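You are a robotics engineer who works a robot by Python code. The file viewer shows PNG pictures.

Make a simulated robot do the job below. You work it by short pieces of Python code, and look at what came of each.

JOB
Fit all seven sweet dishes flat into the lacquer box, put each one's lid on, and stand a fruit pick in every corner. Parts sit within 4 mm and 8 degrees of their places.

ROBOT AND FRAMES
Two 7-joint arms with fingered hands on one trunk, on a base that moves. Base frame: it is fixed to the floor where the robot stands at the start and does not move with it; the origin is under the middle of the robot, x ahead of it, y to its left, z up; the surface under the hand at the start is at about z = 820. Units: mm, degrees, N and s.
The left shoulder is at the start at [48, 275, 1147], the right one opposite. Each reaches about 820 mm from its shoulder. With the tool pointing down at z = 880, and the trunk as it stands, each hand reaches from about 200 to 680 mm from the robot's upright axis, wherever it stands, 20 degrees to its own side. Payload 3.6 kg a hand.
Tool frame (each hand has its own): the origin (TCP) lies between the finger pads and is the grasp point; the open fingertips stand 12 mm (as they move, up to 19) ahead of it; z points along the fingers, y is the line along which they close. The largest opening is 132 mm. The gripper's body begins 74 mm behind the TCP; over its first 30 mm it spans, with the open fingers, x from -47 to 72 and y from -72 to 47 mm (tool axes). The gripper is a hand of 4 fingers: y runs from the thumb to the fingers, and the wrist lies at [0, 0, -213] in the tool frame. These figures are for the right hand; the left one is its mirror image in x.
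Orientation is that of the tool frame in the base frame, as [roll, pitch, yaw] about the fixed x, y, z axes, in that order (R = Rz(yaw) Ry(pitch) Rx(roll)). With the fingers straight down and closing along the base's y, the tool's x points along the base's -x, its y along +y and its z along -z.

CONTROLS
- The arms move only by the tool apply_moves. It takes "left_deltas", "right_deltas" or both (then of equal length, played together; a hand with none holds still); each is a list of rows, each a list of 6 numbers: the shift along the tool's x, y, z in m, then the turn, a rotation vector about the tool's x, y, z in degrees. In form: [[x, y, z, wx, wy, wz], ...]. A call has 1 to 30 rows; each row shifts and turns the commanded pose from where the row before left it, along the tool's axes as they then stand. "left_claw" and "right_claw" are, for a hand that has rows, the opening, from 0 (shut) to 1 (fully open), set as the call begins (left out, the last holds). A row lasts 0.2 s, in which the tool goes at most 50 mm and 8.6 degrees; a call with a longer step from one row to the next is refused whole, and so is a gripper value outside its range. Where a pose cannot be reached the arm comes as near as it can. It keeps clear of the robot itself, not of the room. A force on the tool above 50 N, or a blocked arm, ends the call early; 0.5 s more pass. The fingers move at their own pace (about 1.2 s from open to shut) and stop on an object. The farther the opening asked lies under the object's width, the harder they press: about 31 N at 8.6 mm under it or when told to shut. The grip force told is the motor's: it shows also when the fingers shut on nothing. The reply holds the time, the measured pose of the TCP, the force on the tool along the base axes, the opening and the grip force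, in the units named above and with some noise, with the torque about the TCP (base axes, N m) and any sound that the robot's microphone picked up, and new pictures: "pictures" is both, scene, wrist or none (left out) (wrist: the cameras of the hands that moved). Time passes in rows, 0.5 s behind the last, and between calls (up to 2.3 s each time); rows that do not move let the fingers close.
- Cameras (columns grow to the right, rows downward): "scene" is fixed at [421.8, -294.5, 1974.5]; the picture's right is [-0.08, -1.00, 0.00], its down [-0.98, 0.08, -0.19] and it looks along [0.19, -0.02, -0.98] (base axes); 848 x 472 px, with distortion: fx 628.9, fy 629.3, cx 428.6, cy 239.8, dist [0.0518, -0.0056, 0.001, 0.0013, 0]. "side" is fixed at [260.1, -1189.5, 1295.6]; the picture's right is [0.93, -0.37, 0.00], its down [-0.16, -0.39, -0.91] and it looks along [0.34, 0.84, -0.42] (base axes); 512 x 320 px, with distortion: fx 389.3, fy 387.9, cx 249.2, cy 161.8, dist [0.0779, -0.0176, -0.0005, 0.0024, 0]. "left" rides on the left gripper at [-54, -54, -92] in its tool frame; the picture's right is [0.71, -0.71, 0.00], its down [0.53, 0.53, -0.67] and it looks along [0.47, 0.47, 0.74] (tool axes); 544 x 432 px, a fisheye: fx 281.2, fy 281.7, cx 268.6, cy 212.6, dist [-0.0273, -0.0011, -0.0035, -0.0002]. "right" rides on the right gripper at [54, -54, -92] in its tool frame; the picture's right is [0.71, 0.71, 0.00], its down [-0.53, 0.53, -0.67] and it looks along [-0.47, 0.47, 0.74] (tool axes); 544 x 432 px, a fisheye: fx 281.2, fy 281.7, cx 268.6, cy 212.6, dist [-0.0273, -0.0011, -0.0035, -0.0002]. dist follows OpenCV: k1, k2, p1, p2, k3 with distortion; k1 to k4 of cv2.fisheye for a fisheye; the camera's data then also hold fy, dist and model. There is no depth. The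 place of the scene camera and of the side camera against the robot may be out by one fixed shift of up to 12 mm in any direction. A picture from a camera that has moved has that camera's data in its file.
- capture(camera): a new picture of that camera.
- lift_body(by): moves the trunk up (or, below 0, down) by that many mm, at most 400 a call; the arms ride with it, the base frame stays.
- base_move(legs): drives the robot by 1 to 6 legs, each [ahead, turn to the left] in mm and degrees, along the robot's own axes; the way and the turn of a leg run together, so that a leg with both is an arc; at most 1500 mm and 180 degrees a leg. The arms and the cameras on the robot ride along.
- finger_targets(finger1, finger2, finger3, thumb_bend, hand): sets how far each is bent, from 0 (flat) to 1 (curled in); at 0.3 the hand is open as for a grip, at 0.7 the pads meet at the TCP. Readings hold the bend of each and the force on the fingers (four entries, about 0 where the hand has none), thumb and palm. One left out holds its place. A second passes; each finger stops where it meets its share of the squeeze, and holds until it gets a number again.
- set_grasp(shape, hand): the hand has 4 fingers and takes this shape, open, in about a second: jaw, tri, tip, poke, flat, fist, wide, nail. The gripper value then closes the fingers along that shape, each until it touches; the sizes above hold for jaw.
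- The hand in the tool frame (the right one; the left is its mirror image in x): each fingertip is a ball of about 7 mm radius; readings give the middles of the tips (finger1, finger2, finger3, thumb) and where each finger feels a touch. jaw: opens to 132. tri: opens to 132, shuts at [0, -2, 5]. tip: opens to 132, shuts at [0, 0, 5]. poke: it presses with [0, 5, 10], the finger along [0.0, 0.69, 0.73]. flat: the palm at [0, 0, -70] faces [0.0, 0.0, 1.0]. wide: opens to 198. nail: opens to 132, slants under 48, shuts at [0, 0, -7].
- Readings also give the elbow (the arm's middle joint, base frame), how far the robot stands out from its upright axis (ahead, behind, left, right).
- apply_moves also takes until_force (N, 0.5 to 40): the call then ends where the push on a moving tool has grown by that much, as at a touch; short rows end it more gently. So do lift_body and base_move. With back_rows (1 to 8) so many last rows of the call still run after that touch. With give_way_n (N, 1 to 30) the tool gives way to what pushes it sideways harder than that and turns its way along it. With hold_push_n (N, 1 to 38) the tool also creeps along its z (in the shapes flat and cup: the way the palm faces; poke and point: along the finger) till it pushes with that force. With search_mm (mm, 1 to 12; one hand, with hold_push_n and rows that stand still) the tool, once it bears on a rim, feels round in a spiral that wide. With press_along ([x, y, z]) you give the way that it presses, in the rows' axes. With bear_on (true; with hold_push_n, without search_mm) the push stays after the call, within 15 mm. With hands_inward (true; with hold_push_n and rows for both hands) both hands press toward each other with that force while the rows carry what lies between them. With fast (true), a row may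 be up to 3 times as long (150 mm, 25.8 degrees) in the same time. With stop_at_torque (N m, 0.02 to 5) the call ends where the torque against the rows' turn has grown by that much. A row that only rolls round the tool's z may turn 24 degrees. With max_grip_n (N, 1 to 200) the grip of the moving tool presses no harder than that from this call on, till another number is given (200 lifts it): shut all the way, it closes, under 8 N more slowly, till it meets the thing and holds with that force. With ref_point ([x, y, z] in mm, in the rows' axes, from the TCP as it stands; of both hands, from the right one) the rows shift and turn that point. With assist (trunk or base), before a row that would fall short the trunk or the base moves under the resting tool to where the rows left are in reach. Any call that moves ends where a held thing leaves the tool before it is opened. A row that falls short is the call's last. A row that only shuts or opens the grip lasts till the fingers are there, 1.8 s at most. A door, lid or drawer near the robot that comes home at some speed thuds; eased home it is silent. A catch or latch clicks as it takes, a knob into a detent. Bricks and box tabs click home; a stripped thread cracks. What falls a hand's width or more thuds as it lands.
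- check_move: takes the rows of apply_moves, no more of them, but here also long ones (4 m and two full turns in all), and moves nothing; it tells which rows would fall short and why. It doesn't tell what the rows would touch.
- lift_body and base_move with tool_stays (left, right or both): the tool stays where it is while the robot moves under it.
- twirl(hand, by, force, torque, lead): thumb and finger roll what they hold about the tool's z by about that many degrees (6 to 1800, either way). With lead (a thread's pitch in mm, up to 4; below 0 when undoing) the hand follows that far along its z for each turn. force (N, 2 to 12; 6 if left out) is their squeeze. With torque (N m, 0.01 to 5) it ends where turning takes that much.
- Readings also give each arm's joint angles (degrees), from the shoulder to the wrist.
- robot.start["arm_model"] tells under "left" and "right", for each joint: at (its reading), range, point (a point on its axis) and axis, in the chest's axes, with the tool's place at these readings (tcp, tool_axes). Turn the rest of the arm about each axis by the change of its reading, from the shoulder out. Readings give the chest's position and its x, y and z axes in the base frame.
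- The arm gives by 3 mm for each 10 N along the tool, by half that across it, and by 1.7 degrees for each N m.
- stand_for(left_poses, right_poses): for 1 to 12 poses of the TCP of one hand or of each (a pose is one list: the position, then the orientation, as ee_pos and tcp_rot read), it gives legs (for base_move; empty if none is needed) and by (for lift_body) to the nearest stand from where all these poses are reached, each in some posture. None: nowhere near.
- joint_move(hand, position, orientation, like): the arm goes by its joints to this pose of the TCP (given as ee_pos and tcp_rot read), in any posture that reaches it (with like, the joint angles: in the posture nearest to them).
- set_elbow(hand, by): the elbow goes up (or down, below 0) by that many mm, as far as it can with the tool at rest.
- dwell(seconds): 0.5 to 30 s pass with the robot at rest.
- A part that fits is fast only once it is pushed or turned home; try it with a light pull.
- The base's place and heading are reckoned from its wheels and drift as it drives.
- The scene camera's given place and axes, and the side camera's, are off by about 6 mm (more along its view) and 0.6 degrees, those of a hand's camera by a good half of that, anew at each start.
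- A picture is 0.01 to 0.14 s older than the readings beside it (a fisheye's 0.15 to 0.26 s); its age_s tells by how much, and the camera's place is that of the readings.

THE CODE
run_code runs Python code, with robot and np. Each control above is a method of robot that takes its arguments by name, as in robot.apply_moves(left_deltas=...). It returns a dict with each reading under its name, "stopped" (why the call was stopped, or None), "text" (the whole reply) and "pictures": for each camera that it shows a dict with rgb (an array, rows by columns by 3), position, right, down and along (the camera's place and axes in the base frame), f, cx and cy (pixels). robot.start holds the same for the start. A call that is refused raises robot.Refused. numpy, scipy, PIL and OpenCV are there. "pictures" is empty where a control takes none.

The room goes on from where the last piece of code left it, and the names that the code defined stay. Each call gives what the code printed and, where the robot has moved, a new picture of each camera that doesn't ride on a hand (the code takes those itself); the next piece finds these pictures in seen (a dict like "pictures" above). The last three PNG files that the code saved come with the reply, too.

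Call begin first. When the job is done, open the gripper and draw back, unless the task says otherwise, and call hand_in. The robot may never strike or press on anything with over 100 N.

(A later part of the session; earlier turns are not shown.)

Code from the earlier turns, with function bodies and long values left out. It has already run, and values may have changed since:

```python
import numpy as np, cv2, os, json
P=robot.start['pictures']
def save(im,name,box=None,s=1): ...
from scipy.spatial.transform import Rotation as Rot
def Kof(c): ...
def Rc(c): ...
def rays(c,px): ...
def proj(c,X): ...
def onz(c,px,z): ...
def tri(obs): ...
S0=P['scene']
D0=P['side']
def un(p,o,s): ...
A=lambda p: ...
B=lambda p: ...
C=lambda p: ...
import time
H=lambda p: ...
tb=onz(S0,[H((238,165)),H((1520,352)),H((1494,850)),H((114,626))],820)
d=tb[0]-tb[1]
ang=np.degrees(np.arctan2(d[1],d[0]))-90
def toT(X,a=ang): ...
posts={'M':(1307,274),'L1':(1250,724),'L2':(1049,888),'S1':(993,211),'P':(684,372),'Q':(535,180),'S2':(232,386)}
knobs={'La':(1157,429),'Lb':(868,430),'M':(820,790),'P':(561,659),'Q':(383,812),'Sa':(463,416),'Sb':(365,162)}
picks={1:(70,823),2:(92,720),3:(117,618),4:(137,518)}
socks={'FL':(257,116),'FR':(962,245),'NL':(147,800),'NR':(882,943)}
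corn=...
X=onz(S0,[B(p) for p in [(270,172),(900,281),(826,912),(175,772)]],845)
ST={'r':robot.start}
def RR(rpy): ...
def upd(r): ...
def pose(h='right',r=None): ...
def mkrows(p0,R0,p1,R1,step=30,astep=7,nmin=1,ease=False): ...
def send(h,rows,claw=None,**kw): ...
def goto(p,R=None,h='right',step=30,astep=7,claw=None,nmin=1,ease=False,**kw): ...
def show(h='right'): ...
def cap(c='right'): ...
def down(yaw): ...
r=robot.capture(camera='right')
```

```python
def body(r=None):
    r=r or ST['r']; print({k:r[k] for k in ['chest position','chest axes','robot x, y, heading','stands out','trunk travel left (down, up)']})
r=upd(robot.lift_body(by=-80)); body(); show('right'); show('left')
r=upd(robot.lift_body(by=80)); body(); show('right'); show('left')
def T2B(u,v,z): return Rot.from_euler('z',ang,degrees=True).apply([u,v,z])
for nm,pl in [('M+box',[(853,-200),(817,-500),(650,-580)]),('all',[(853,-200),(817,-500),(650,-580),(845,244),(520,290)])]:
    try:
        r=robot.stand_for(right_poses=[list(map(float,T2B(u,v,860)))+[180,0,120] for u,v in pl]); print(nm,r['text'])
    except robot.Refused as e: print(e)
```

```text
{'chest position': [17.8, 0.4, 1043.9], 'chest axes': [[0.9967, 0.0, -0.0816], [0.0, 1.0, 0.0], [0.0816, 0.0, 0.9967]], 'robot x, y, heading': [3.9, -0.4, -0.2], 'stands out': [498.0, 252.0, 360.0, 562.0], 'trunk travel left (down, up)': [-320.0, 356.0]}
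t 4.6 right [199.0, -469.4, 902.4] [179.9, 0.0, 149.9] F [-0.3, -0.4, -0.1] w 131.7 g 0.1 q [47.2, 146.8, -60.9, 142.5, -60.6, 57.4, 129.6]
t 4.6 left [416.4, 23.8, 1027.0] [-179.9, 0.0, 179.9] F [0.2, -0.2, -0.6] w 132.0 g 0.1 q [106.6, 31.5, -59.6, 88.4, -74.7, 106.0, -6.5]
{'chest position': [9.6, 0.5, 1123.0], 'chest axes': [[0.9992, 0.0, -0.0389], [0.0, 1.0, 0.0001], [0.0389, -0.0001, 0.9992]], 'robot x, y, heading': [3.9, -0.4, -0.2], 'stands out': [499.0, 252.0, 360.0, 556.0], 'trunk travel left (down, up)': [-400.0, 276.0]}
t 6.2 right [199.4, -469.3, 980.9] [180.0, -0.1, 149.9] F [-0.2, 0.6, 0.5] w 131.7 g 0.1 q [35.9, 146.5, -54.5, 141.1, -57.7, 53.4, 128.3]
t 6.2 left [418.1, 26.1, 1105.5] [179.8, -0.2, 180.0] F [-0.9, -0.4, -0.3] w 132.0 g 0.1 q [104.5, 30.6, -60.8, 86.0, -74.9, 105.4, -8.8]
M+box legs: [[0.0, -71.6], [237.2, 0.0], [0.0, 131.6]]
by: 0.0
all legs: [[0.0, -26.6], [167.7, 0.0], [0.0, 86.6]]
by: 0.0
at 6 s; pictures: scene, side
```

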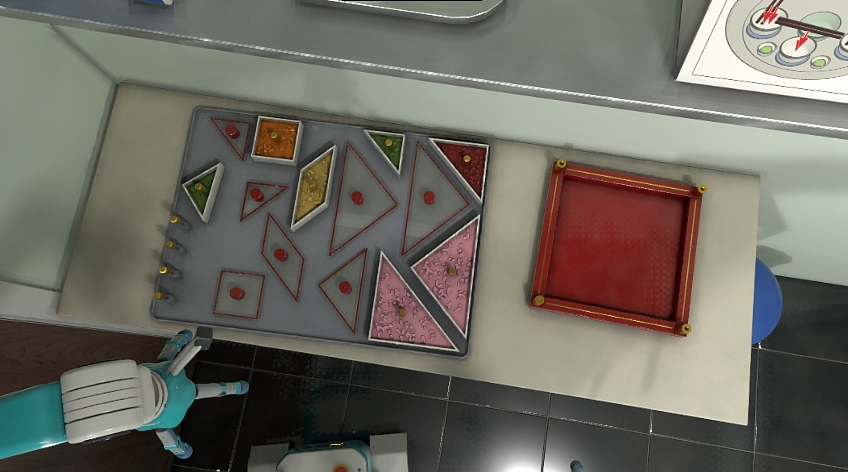

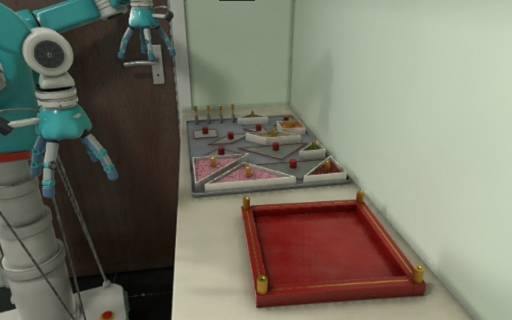

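```python
from scipy.optimize import least_squares
AM=robot.start['arm_model']
def fk(q,h='right',full=False):
    m=AM[h]; R=np.eye(3); t=np.zeros(3); pts=[]
    for i in range(7):
        a=np.array(m['axis'][i]);a=a/np.linalg.norm(a);p=np.array(m['point'][i])
        pts.append(R@p+t)
        Ri=cv2.Rodrigues(a*np.radians(q[i]-m['at'][i]))[0]
        t=t+R@(p-Ri@p); R=R@Ri
    out=(R@np.array(m['tcp'])+t, R@np.array(m['tool_axes']).T)
    return out+(np.array(pts),) if full else out
r=ST['r']; Ca=np.array(r['chest axes']).T; Cp=np.array(r['chest position'])
p,R,pts=fk(r['right_joint angles'],full=True); print(Ca@p+Cp, r['right_ee_pos'], Ca@pts[3]+Cp, r['right_elbow'])
rng=np.array(AM['right']['range'])
def ikpos(X,u0,v0,th,dz=0,marg=6,tilt=0):
    Rb=Rot.from_euler('z',th,degrees=True).as_matrix()
    C=Rb@Ca; c=Rb@(Cp-[4,0,0])+[u0,v0,dz]
    zt=np.array([np.sin(np.radians(tilt)),0,-np.cos(np.radians(tilt))])
    def f(q):
        p,R,pts=fk(np.r_[q,0],full=True)
        return np.r_[C@p+c-X,(C@R[:,2]-zt)*300,0.002*max(0,1130-(C@pts[3]+c)[2])]
    best=None
    for q0 in ([86,88,-49,99,-69,100],[60,110,-60,60,-60,80],[30,100,-20,60,-60,80]):
        s=least_squares(f,q0,bounds=(rng[:6,0]+marg,rng[:6,1]-marg),max_nfev=60)
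        e=np.linalg.norm(s.fun[:6])
        if best is None or e<best[0]: best=(e,s.x,C@fk(np.r_[s.x,0],full=True)[2][3]+c)
        if e<0.5:break
    return best
T={'FR':(859,-627,905),'NR':(605,-618,905),'FL':(870,-373,905),'NL':(615,-363,905),'bx':(810,-560,862),'M':(853,-200,862),'L1':(643,-205,862),'L2':(558,-129,862),'kM':(586,-19,843),'kQ':(547,172,843),'Sb':(846,244,843),'p1':(520,290,885),'p4':(656,292,885)}
t0=time.time()
for st in [(215,-230,90,0),(215,-300,90,0),(170,-250,80,0),(120,-200,60,0)]:
    print(st,{k:round(ikpos(np.array(v),*st)[0]) for k,v in T.items()})
print(time.time()-t0)
```

```text
[ 199.07 -469.2   982.  ] [199.4, -469.3, 980.9] [ -42.35 -480.05 1354.24] [-44.6, -477.5, 1353.9]
(215, -230, 90, 0) {'FR': 0, 'NR': 0, 'FL': 0, 'NL': 63, 'bx': 0, 'M': 0, 'L1': 94, 'L2': 118, 'kM': 42, 'kQ': 0, 'Sb': 0, 'p1': 0, 'p4': 0}
(215, -300, 90, 0) {'FR': 0, 'NR': 0, 'FL': 0, 'NL': 100, 'bx': 0, 'M': 0, 'L1': 80, 'L2': 70, 'kM': 0, 'kQ': 0, 'Sb': 12, 'p1': 0, 'p4': 0}
(170, -250, 80, 0) {'FR': 0, 'NR': 0, 'FL': 0, 'NL': 73, 'bx': 0, 'M': 0, 'L1': 48, 'L2': 53, 'kM': 0, 'kQ': 0, 'Sb': 31, 'p1': 0, 'p4': 0}
(120, -200, 60, 0) {'FR': 0, 'NR': 0, 'FL': 0, 'NL': 33, 'bx': 0, 'M': 0, 'L1': 0, 'L2': 6, 'kM': 0, 'kQ': 0, 'Sb': 96, 'p1': 3, 'p4': 41}
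8.40565037727356
at 6 s; pictures: none, as the robot has not moved
```

```python
c1=cap()
r=goto([200,-540,1000],down(180+60)); show()
c2=cap(); save(c2['rgb'],'a.png',s=2)
r=goto([300,-520,1100],down(135-13)); show()
Rt=Rot.from_euler('z',-13,degrees=True)*Rot.from_euler('y',-60,degrees=True)*down(135)
r=goto([400,-540,1200],Rt); show()
c3=cap(); save(c3['rgb'],'b.png',s=2)
r=goto([400,-540,1080],Rt); show()
c4=cap(); save(c4['rgb'],'c.png',s=2)
```

```text
t 9.2 right [199.5, -540.9, 1000.9] [179.8, 0.0, -119.6] F [0.2, -0.9, 0.6] w 131.7 g 0.0 q [59.9, 141.7, -72.4, 128.3, -63.4, 70.8, 29.6]
t 13.0 right [299.9, -520.6, 1099.8] [-179.8, 0.2, 121.6] F [-0.3, 0.3, 0.6] w 131.7 g 0.1 q [36.3, 128.0, -29.1, 108.7, -54.9, 88.3, 156.7]
t 15.3 right [400.1, -538.6, 1201.1] [128.7, 37.7, 103.3] F [-0.2, -0.3, 0.2] w 131.7 g 0.0 q [48.2, 146.1, -46.3, 124.7, -80.2, 23.8, 173.0]
t 15.8 right [398.6, -540.7, 1188.8] [129.3, 37.5, 104.3] F [0.1, -0.2, -0.1] w 131.7 g 0.1 q [46.1, 146.7, -47.3, 125.3, -80.1, 20.8, 172.5]
at 16 s; pictures: scene, side, a.png, b.png, c.png
```

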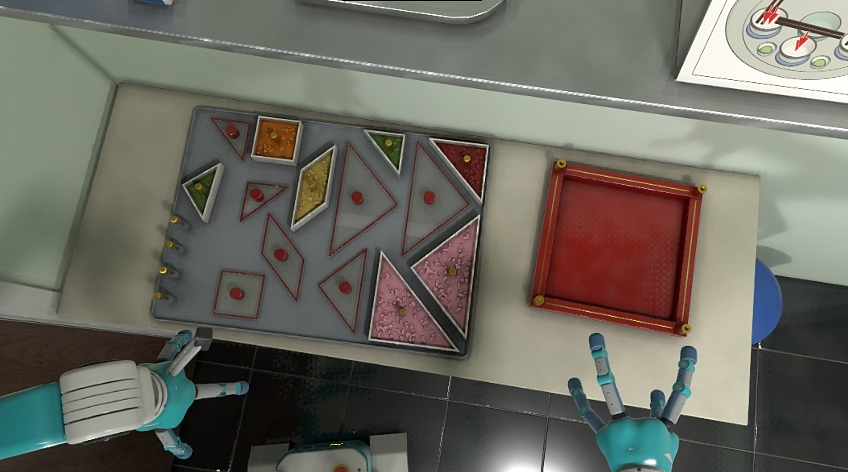

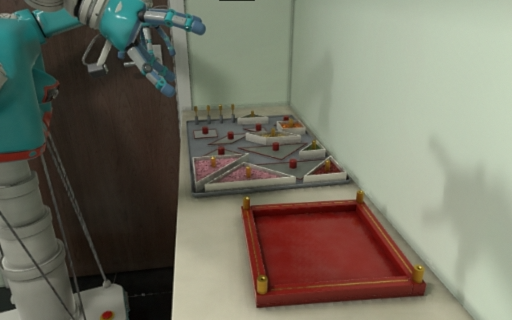

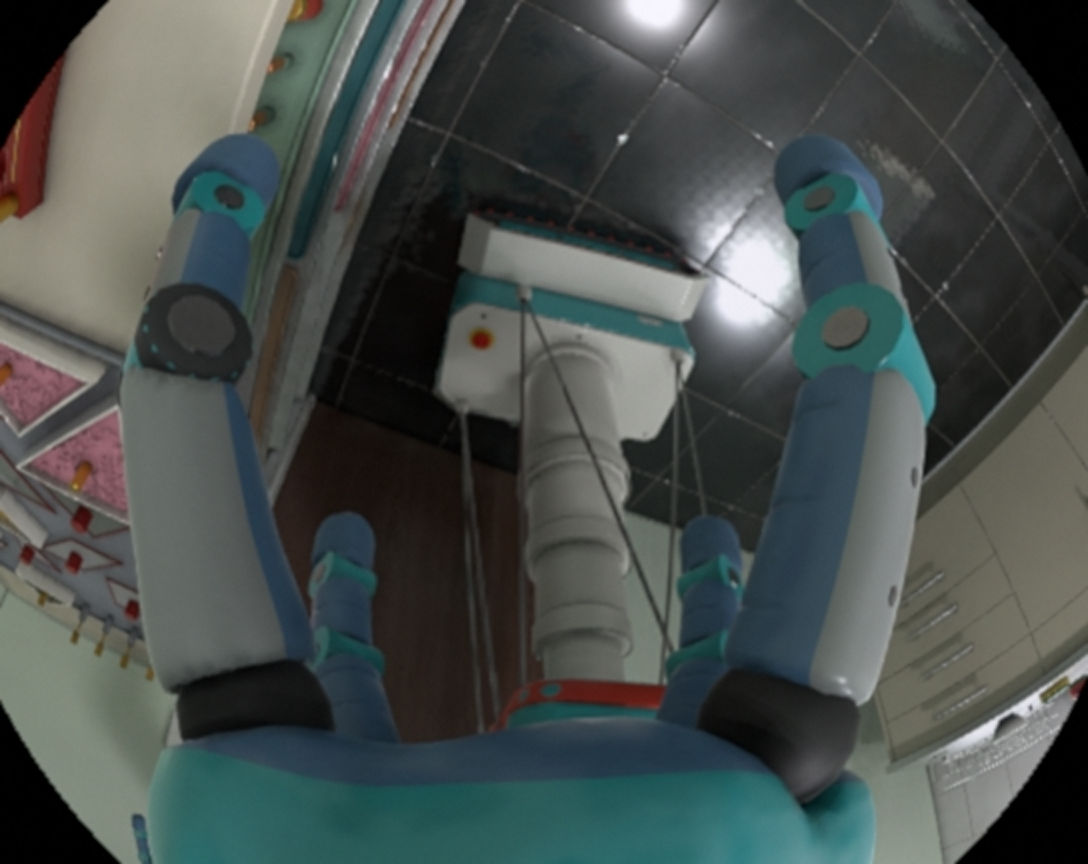

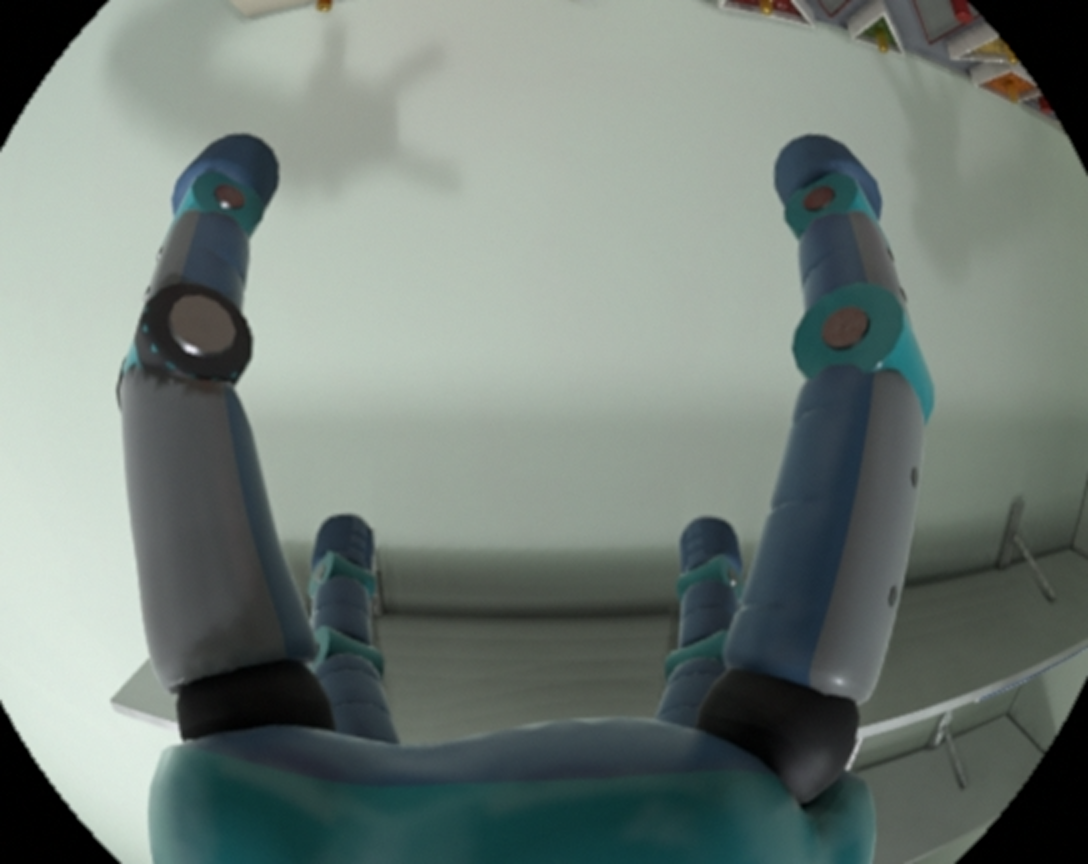

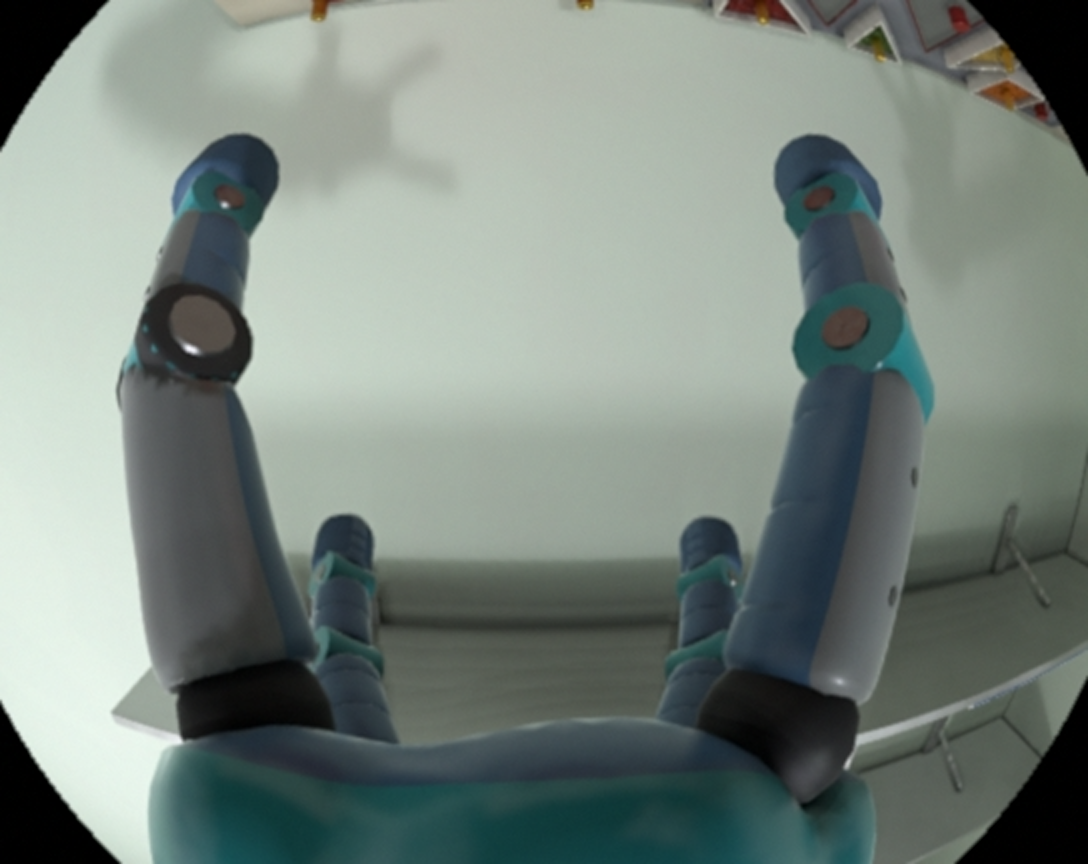

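```python
print(ST['r']['text']); print([k for k in ST['r'].keys() if not k.startswith(('left','right'))])
def onu(c,px,u):
    d=toT(rays(c,px)); o=toT(c['position'])[0]; t=(u-o[0])/d[:,0]; return o+d*t[:,None]
J=onu(c3,[H((540,615)),H((1012,500)),H((1003,568))],916); print(J)
print(toT(onz(c3,[H((112,705)),H((900,720)),H((1050,598))],J[0,2])))
print(tri([(c2,H((466,216))),(c1,H((668,127))),(S0,H((812,868)))]))
print(tri([(c2,H((481,339))),(S0,H((682,940)))]))
print(onz(c2,[H((466,216)),H((706,283))],130), onz(c2,[H((480,210)),H((690,258))],20))
print(toT(onz(c2,[H((465,0)),H((410,120)),H((318,370))],150)))
```

```text
time: 15.8
left_ee_pos: [418.5, 25.1, 1105.5]
left_tcp_rot: [179.8, -0.1, 180.0]
left_contact_force: [-0.4, -1.3, 0.4]
left_ft_torque: [-0.01, 0.0, 0.01]
left_grip_width: 132.0
left_grip_force: 0.1
left_shape: jaw
left_bend: [0.3, 0.3, 0.3, 0.3]
left_finger forces: [0.1, 0.0, 0.0, 0.0, 0.0, 0.1]
left_fingertips: [[-72.7, 0.3, 5.7], [-0.1, 73.6, 4.6], [72.3, -1.0, 5.0], [0.0, -72.4, 5.0]]
left_joint angles: [104.6, 30.6, -60.7, 86.0, -74.9, 105.4, -8.8]
left_elbow: [350.2, 294.3, 1238.4]
right_ee_pos: [398.6, -540.7, 1188.8]
right_tcp_rot: [129.3, 37.5, 104.3]
right_contact_force: [0.1, -0.2, -0.1]
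right_ft_torque: [0.0, 0.02, -0.01]
right_grip_width: 131.7
right_grip_force: 0.1
right_shape: jaw
right_bend: [0.3, 0.3, 0.3, 0.3]
right_finger forces: [0.0, 0.0, 0.1, 0.0, 0.0, 0.0]
right_fingertips: [[72.8, -0.3, 4.5], [0.1, 72.1, 4.4], [-72.1, 0.1, 6.1], [-0.1, -72.5, 5.1]]
right_joint angles: [46.1, 146.7, -47.3, 125.3, -80.1, 20.8, 172.5]
right_elbow: [-69.7, -481.5, 1342.0]
right hand out of reach, approached as far as the arm can: row 1 (row 1: joint 2, 7 at its end (1 is at the shoulder); short by 13.0 mm and 1.0 degrees)
right joints allow a turn about the tool's z of: [0.0, -340.0]
trunk travel left (down, up): [-400.0, 276.0]
robot x, y, heading: [3.9, -0.4, -0.2]
stands out: [499.0, 250.0, 360.0, 608.0]
chest position: [9.4, -0.4, 1121.9]
chest axes: [[0.9993, 0.0, -0.0386], [0.0, 1.0, 0.0002], [0.0386, -0.0002, 0.9993]]
['stopped', 'text', 'time', 'trunk travel left (down, up)', 'robot x, y, heading', 'stands out', 'chest position', 'chest axes', 'pictures']
[[ 916.   -424.69 1498.77]
 [ 916.    234.76 1402.91]
 [ 916.    256.8  1510.94]]
[[ 684.31 -817.17 1498.77]
 [ 682.33 -121.62 1498.77]
 [ 791.35  238.06 1498.77]]
(array([ 240.69, -219.72,  107.25]), [2.359938855942788, 1.7062446762759653, 4.517707278819724])
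(array([169.92, -43.85, 238.12]), [0.29179352255626134, 0.44474359238779837])
[[ 248.83 -229.54  130.  ]
 [-230.83 -224.72  130.  ]] [[ 227.31 -205.08   20.  ]
 [-223.06 -224.92   20.  ]]
[[ 472.57 -522.27  150.  ]
 [ 460.62 -294.21  150.  ]
 [ 447.71  291.31  150.  ]]
at 16 s; pictures: none, as the robot has not moved
```

```python
def upd(r):
    if 'right_ee_pos' in r: ST['r']=r
    if r.get('stopped'): print('STOPPED:',r['stopped'])
    known=('time:','left_','right_','trunk travel','robot x','stands out','chest ','right joints allow','left joints allow')
    ST['extra']=[l for l in r['text'].split('\n') if l.strip() and not l.startswith(known)]
    for l in ST['extra']: print('NOTE:',l)
    return r
print('cab',toT(onz(c2,[H((925,490)),H((1085,295))],0)))
r=goto([380,-430,1120],down(180)); show()
r=goto([330,-420,1080],down(180+150)); show()
c5=cap(); save(c5['rgb'],'a.png',s=1.5)
r=goto([330,-420,1080],down(180+220)); show()
c6=cap(); save(c6['rgb'],'b.png',s=1.5)
body()
```

```text
cab [[-1530.15   -84.34     0.  ]
 [-1416.56 -1046.42     0.  ]]
t 18.6 right [379.7, -431.3, 1120.7] [-179.8, 0.1, -180.0] F [-1.2, -0.1, 0.0] w 131.8 g 0.1 q [68.5, 89.9, -32.9, 104.0, -72.1, 115.6, 127.3]
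t 23.3 right [330.9, -419.5, 1080.8] [-180.0, 0.1, -29.8] F [0.2, -0.2, -0.4] w 131.8 g 0.1 q [58.0, 101.7, -30.3, 118.4, -65.6, 103.5, -20.5]
t 25.7 right [329.3, -419.3, 1079.3] [-179.9, -0.2, 39.7] F [-0.5, -1.1, 0.2] w 131.8 g 0.2 q [54.9, 101.8, -27.5, 118.8, -65.7, 103.0, -90.1]
{'chest position': [9.6, -0.8, 1122.6], 'chest axes': [[0.9992, 0.0, -0.0391], [0.0, 1.0, 0.0001], [0.0391, -0.0001, 0.9992]], 'robot x, y, heading': [3.9, -0.4, -0.2], 'stands out': [499.0, 251.0, 360.0, 649.0], 'trunk travel left (down, up)': [-400.0, 276.0]}
at 26 s; pictures: scene, side, a.png, b.png
```

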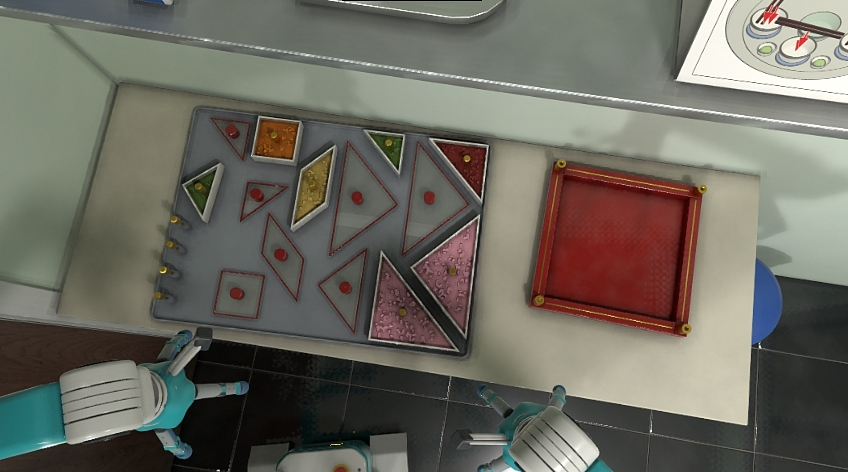

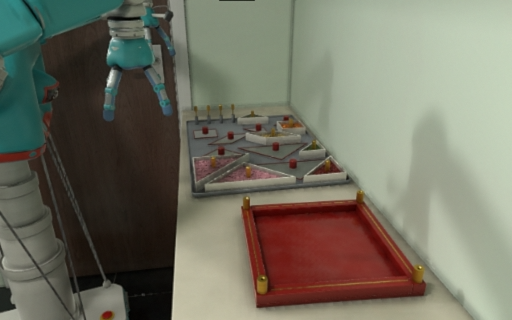

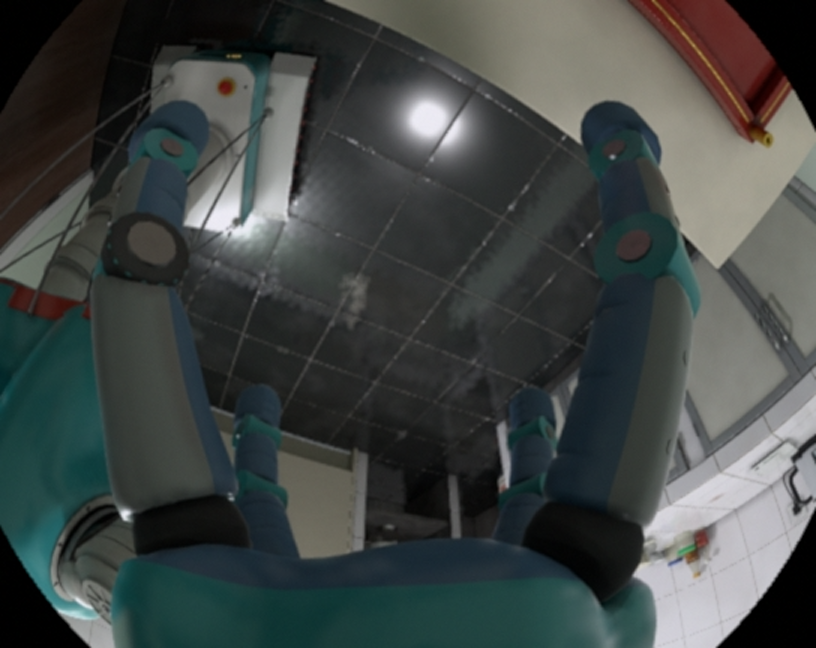

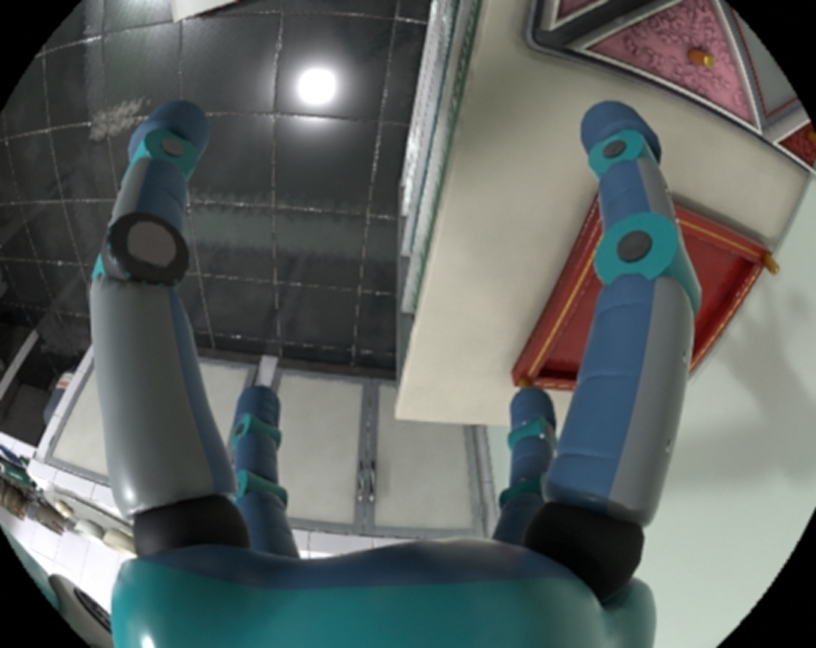

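```python
print(toT(onz(c6,[un((330,372),(0,0),1.5),un((270,358),(0,0),1.5)],0)),toT(onz(c6,[un((330,372),(0,0),1.5)],100)))
def avgcap(cam,n=6):
    cs=[cap(cam) for _ in range(n)]; c=dict(cs[0]); c['rgb']=np.mean([x['rgb'].astype(np.float32) for x in cs],0).round().astype(np.uint8)
    for k in ('position','right','down','along'): c[k]=np.mean([x[k] for x in cs],0)
    c['_sd']=(np.std([x['rgb'].astype(np.float32) for x in cs],0).mean(),np.std([x['position'] for x in cs],0))
    return c
S1=avgcap('scene',8); D1=avgcap('side',8); print(S1['_sd'],D1['_sd'])
x=avgcap('right',4); print(x['_sd'], x['position'], x['along'], ST['r']['right_ee_pos'])
for u in (540,620,700,780,860):
    print(u,[(dv,round(ikpos(np.array([u,dv,860.]),185,-48,90,0,marg=4)[0])) for dv in (-450,-350,-250,-150,0,150,250,350,450)])
```

```text
[[  295.49 -1635.14     0.  ]
 [   34.4  -1590.24     0.  ]] [[  305.13 -1517.34   100.  ]]
(np.float32(0.6923046), array([0., 0., 0.])) (np.float32(0.69062316), array([0., 0., 0.]))
(np.float32(5.735574), array([0., 0., 0.])) [ 338.  -342.9 1171.7] [-0.06 -0.66 -0.75] [329.3, -419.3, 1079.3]
540 [(-450, 0), (-350, 0), (-250, 20), (-150, 89), (0, 133), (150, 54), (250, 0), (350, 0), (450, 0)]
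620 [(-450, 0), (-350, 0), (-250, 0), (-150, 43), (0, 78), (150, 6), (250, 0), (350, 0), (450, 0)]
700 [(-450, 0), (-350, 0), (-250, 0), (-150, 0), (0, 18), (150, 0), (250, 0), (350, 0), (450, 0)]
780 [(-450, 0), (-350, 0), (-250, 0), (-150, 0), (0, 0), (150, 0), (250, 0), (350, 0), (450, 0)]
860 [(-450, 0), (-350, 0), (-250, 0), (-150, 0), (0, 0), (150, 0), (250, 0), (350, 0), (450, 3)]
at 26 s; pictures: none, as the robot has not moved
```

```python
r=goto([330,-400,1080],down(180+110)); show()
r=upd(robot.base_move(legs=[[0,-93.3],[530,0]])); body()
def W2(p):  # robot-own coordinates -> base frame
    x,y,hd=ST['r']['robot x, y, heading']; return Rot.from_euler('z',hd,degrees=True).apply(p)+[x,y,0]
hd=ST['r']['robot x, y, heading'][2]
print(toT([ST['r']['robot x, y, heading'][:2]+[0]]))
r=goto(W2([290,290,1000]),down(180+hd),h='left',claw=0.1); show('left'); body(); print(ST['r']['left_elbow'])
```

```text
t 29.3 right [330.7, -399.8, 1079.4] [180.0, -0.1, -70.0] F [0.0, -0.5, 0.1] w 131.8 g 0.2 q [62.0, 99.1, -32.9, 120.6, -65.5, 103.8, 24.3]
{'chest position': [30.7, -545.8, 1120.9], 'chest axes': [[-0.0292, -0.9988, -0.0388], [0.9996, -0.0292, 0.0004], [-0.0015, -0.0388, 0.9992]], 'robot x, y, heading': [35.5, -535.4, -91.4], 'stands out': [498.0, 257.0, 359.0, 647.0], 'trunk travel left (down, up)': [-399.0, 276.0]}
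[[ 159.1  -512.45    0.  ]]
t 40.3 left [317.5, -832.0, 1002.8] [-180.0, 0.0, 88.6] F [0.2, 0.5, -0.4] w 11.9 g 0.0 q [81.1, 91.1, -60.3, 142.5, -70.6, 87.7, -18.9]
{'chest position': [32.3, -546.8, 1124.2], 'chest axes': [[-0.0299, -0.9988, -0.0383], [0.9996, -0.0299, 0.0], [-0.0011, -0.0383, 0.9993]], 'robot x, y, heading': [33.1, -538.6, -91.9], 'stands out': [427.0, 260.0, 623.0, 646.0], 'trunk travel left (down, up)': [-399.0, 276.0]}
[583.1, -719.1, 1219.8]
at 40 s; pictures: scene, side
```

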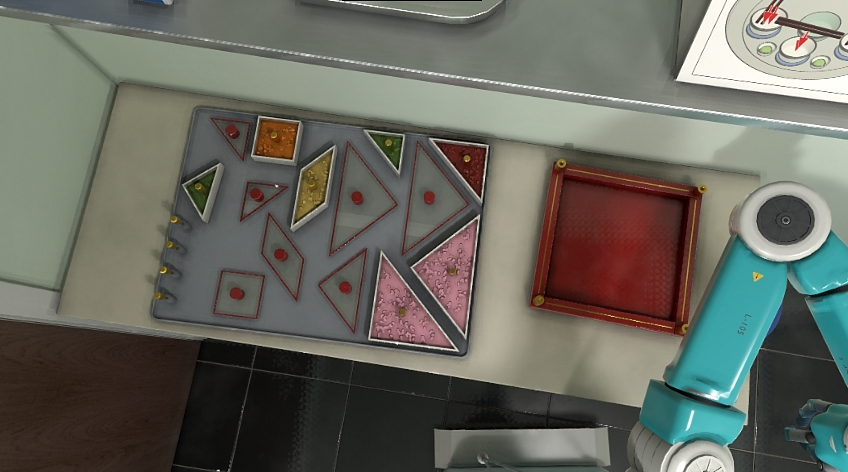

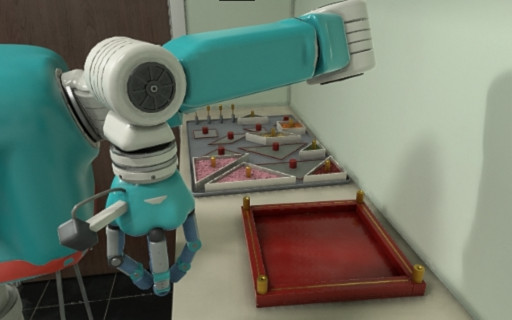

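```python
S=cap('scene'); save(S['rgb'],'a.png',(400,360,720,472),5)
for z in (100,130,160): print(z,toT(onz(S,[(435,429.5),(608,428)],z)))
r=upd(robot.dwell(seconds=2)); body(); show('left'); show('right')
```

```text
100 [[ 296.8  -234.59  100.  ]
 [ 378.23 -719.48  100.  ]]
130 [[ 299.72 -233.85  130.  ]
 [ 379.84 -710.98  130.  ]]
160 [[ 302.63 -233.1   160.  ]
 [ 381.45 -702.47  160.  ]]
{'chest position': [32.2, -546.9, 1124.2], 'chest axes': [[-0.0298, -0.9988, -0.0384], [0.9996, -0.0298, 0.0], [-0.0012, -0.0384, 0.9993]], 'robot x, y, heading': [33.1, -538.7, -91.9], 'stands out': [427.0, 260.0, 623.0, 646.0], 'trunk travel left (down, up)': [-399.0, 276.0]}
t 42.3 left [317.5, -832.0, 1002.7] [-180.0, 0.0, 88.6] F [0.2, 0.6, 0.0] w 12.3 g 0.0 q [81.1, 91.1, -60.3, 142.5, -70.6, 87.7, -18.9]
t 42.3 right [-378.4, -856.8, 1079.5] [-179.9, 0.0, -161.4] F [0.0, 0.0, 0.3] w 131.8 g 0.1 q [61.4, 99.6, -32.8, 120.7, -65.6, 103.4, 23.6]
at 42 s; pictures: scene, side, a.png
```

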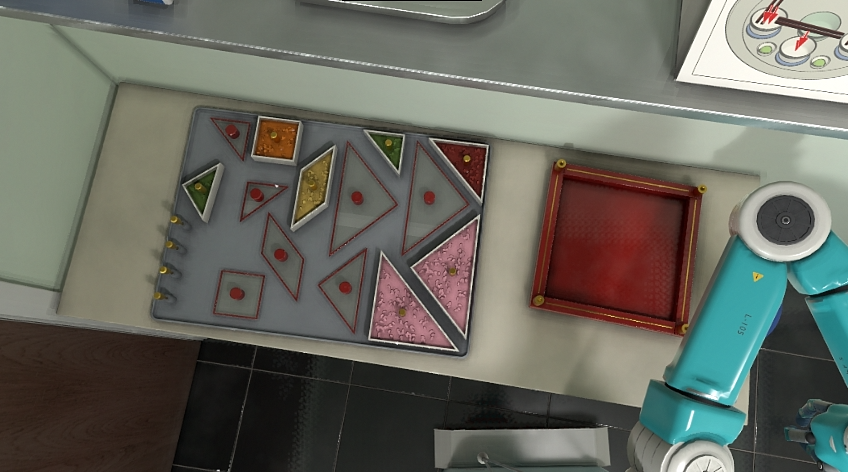

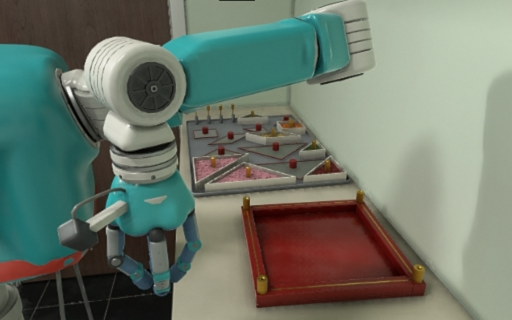

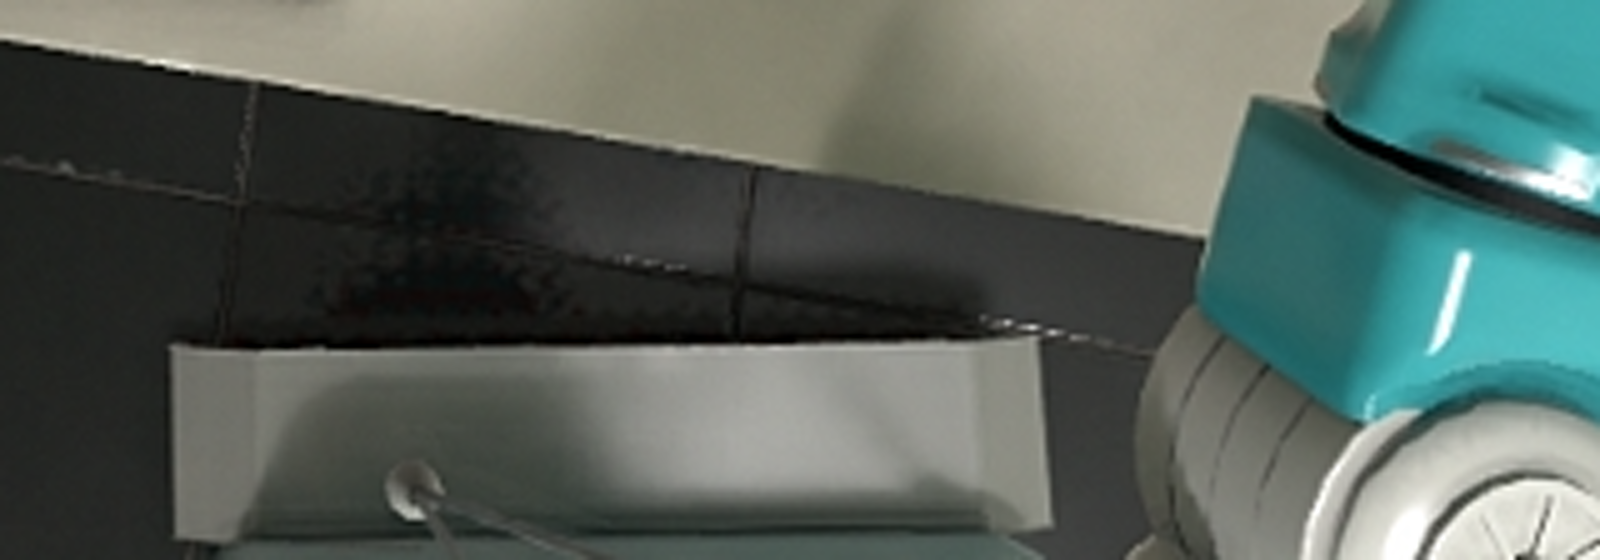

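```python
r=upd(robot.base_move(legs=[[0,-17]])); body()
S=cap('scene'); save(S['rgb'],'a.png',(400,360,720,472),5)
```

```text
{'chest position': [41.1, -549.4, 1123.9], 'chest axes': [[-0.3161, -0.948, -0.0382], [0.9487, -0.3163, 0.0001], [-0.0121, -0.0362, 0.9993]], 'robot x, y, heading': [42.2, -542.6, -108.2], 'stands out': [427.0, 260.0, 623.0, 647.0], 'trunk travel left (down, up)': [-401.0, 275.0]}
at 44 s; pictures: scene, side, a.png
```

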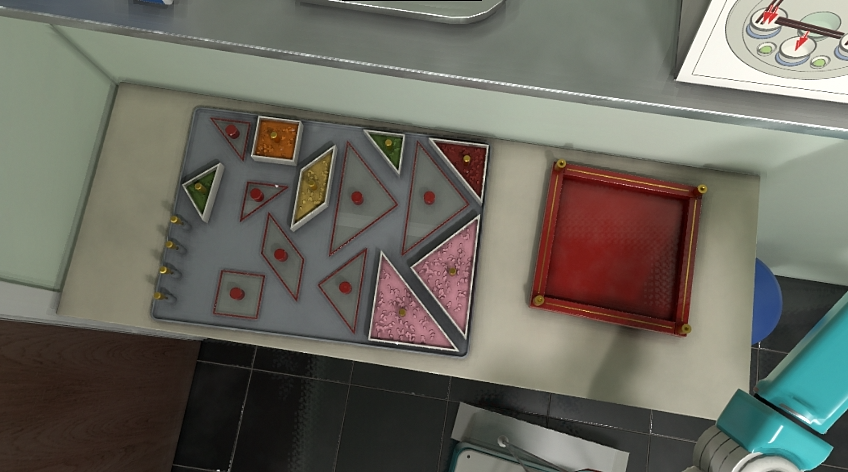

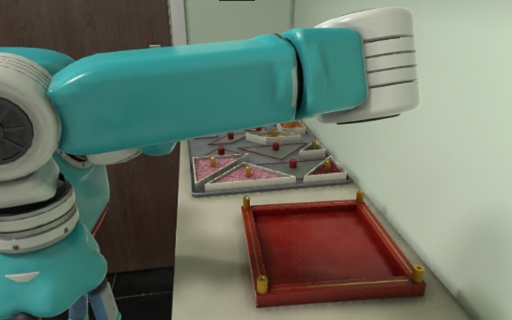

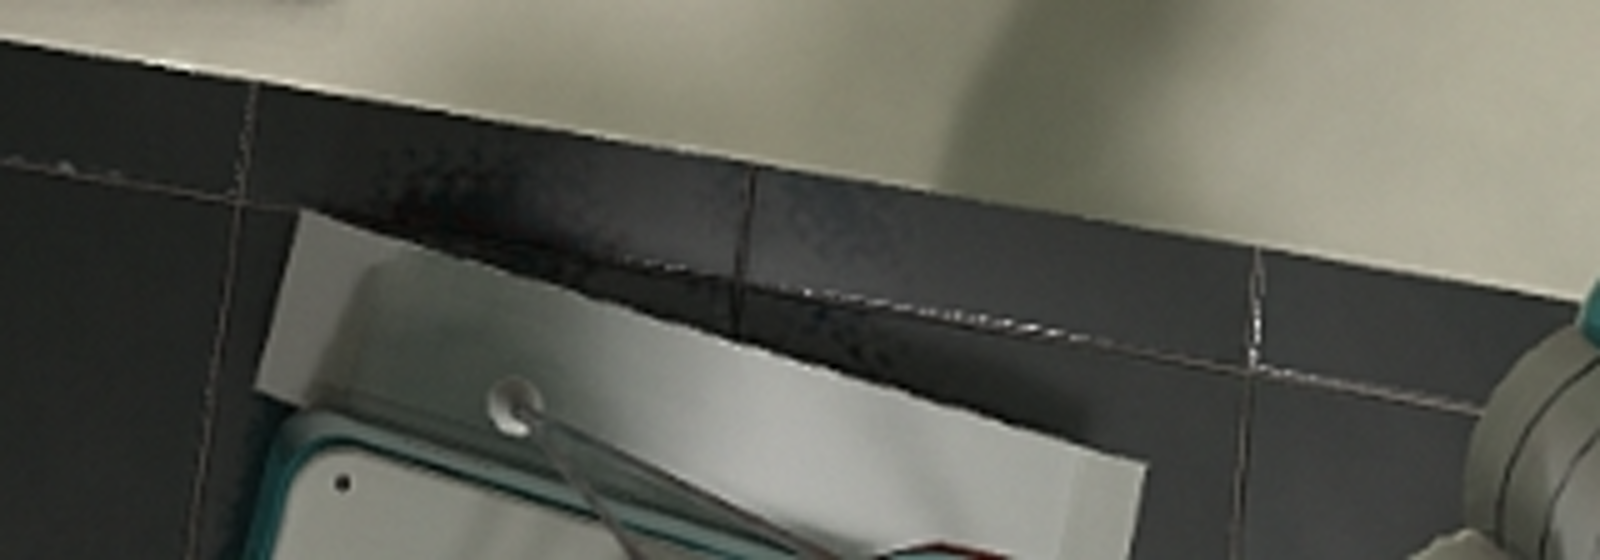

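```python
def basefrom(p,q,o=(400,360),s=5):
    X=toT(onz(S1,[un(p,o,s),un(q,o,s)],115))[:,:2]; d=X[1]-X[0]; th=np.degrees(np.arctan2(d[1],d[0])); d/=np.linalg.norm(d)
    c=X.mean(0)+228*np.array([d[1],-d[0]]); print('corners',X.tolist(),'centre',c,'theta',th)
basefrom((302,209),(1148,465))
print(toT([ST['r']['robot x, y, heading'][:2]+[0]]),ST['r']['robot x, y, heading'][2]-ang)
r=upd(robot.base_move(legs=[[-300,0]])); body()
print(toT([ST['r']['robot x, y, heading'][:2]+[0]]),ST['r']['robot x, y, heading'][2]-ang)
S=cap('scene'); save(S['rgb'],'a.png',(280,360,600,472),5)
```

```text
corners [[384.9189963582465, -293.3659138369234], [323.1464563597295, -778.9868936094679]] centre [ 127.86 -507.41] theta -97.24927415507203
[[ 167.29 -517.89    0.  ]] -94.74524462774804
{'chest position': [132.1, -265.9, 1123.4], 'chest axes': [[-0.3158, -0.9481, -0.0383], [0.9488, -0.316, 0.0], [-0.0121, -0.0363, 0.9993]], 'robot x, y, heading': [135.8, -258.6, -108.4], 'stands out': [427.0, 251.0, 623.0, 647.0], 'trunk travel left (down, up)': [-401.0, 275.0]}
[[ 192.24 -219.9     0.  ]] -94.94524462774804
at 47 s; pictures: scene, side, a.png
```

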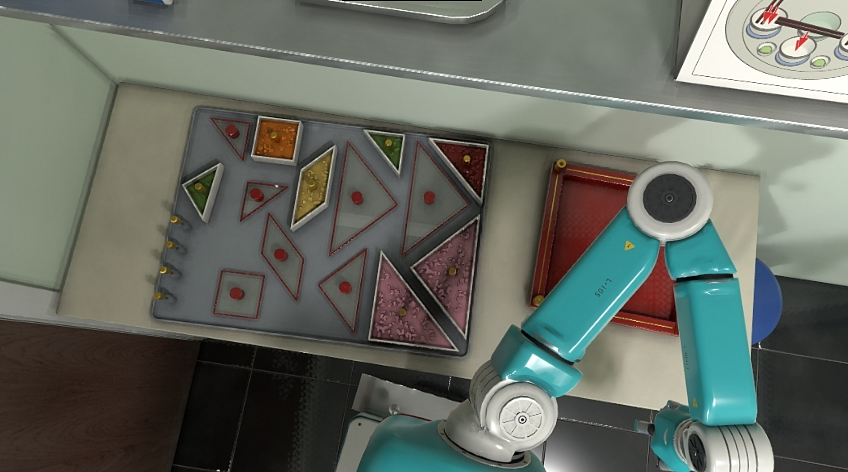

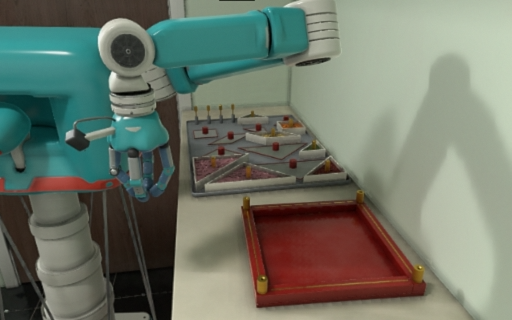

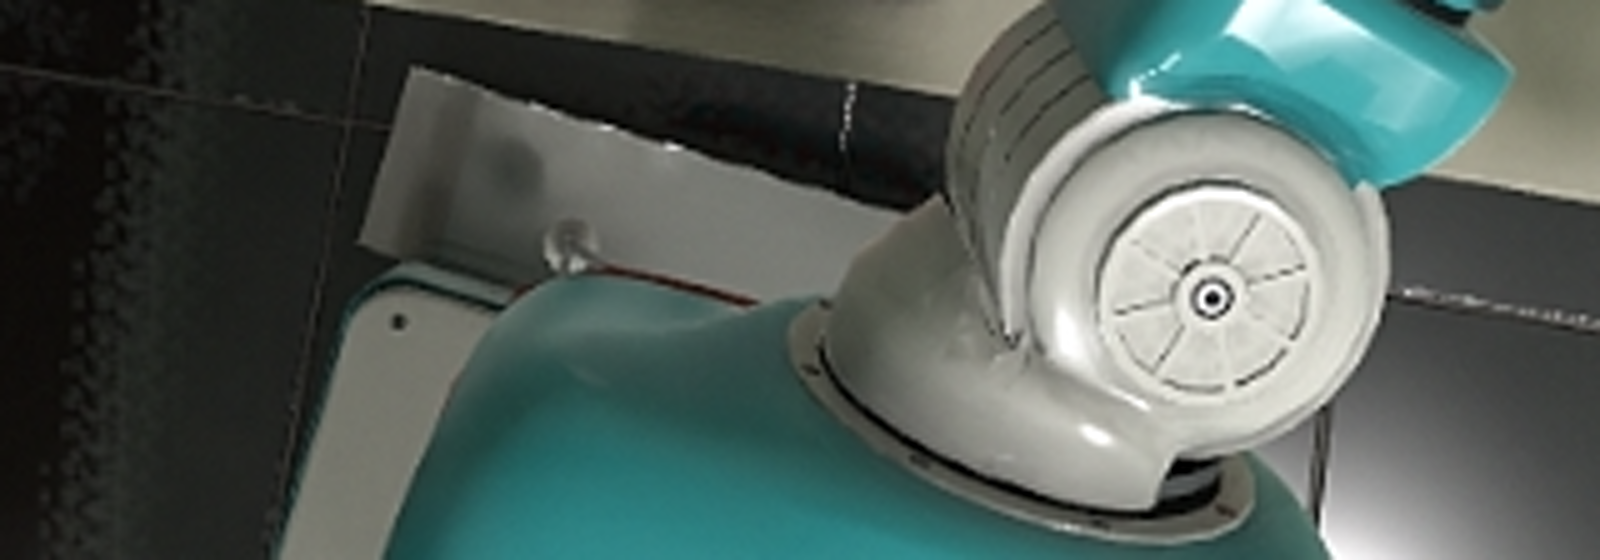

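```python
basefrom((411,67),(895,212),o=(280,360))
r=upd(robot.base_move(legs=[[0,7.0]])); body()
r=upd(robot.base_move(legs=[[-100,0]])); body()
print(toT([ST['r']['robot x, y, heading'][:2]+[0]]),ST['r']['robot x, y, heading'][2]-ang)
S=cap('scene'); save(S['rgb'],'a.png',(280,360,600,472),5)
show('left'); print(ST['r']['left_fingertips'])
c=cap('left'); save(c['rgb'],'b.png',s=2)
```

```text
corners [[419.91202171722614, -2.2315003380889036], [382.6685716492839, -289.6481039485043]] centre [ 175.18 -116.64] theta -97.38324784695912
{'chest position': [129.2, -267.0, 1122.9], 'chest axes': [[-0.1995, -0.9791, -0.0387], [0.9799, -0.1997, 0.0001], [-0.0078, -0.0379, 0.9993]], 'robot x, y, heading': [132.2, -259.7, -101.6], 'stands out': [427.0, 260.0, 623.0, 647.0], 'trunk travel left (down, up)': [-401.0, 275.0]}
{'chest position': [151.4, -168.2, 1123.8], 'chest axes': [[-0.1974, -0.9796, -0.0385], [0.9803, -0.1975, 0.0], [-0.0077, -0.0378, 0.9993]], 'robot x, y, heading': [156.3, -157.3, -101.7], 'stands out': [427.0, 259.0, 623.0, 647.0], 'trunk travel left (down, up)': [-401.0, 275.0]}
[[ 188.61 -116.62    0.  ]] -88.24524462774804
t 50.0 left [386.8, -498.2, 1002.7] [-179.8, 0.0, 79.1] F [-0.3, -0.4, 0.0] w 12.3 g 0.0 q [81.0, 91.1, -60.3, 142.5, -70.8, 87.6, -19.0]
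[[-12.8, 0.1, 5.0], [0.2, 12.6, 4.5], [12.7, 0.0, 5.0], [-0.1, -13.3, 5.8]]
at 50 s; pictures: scene, side, a.png, b.png
```

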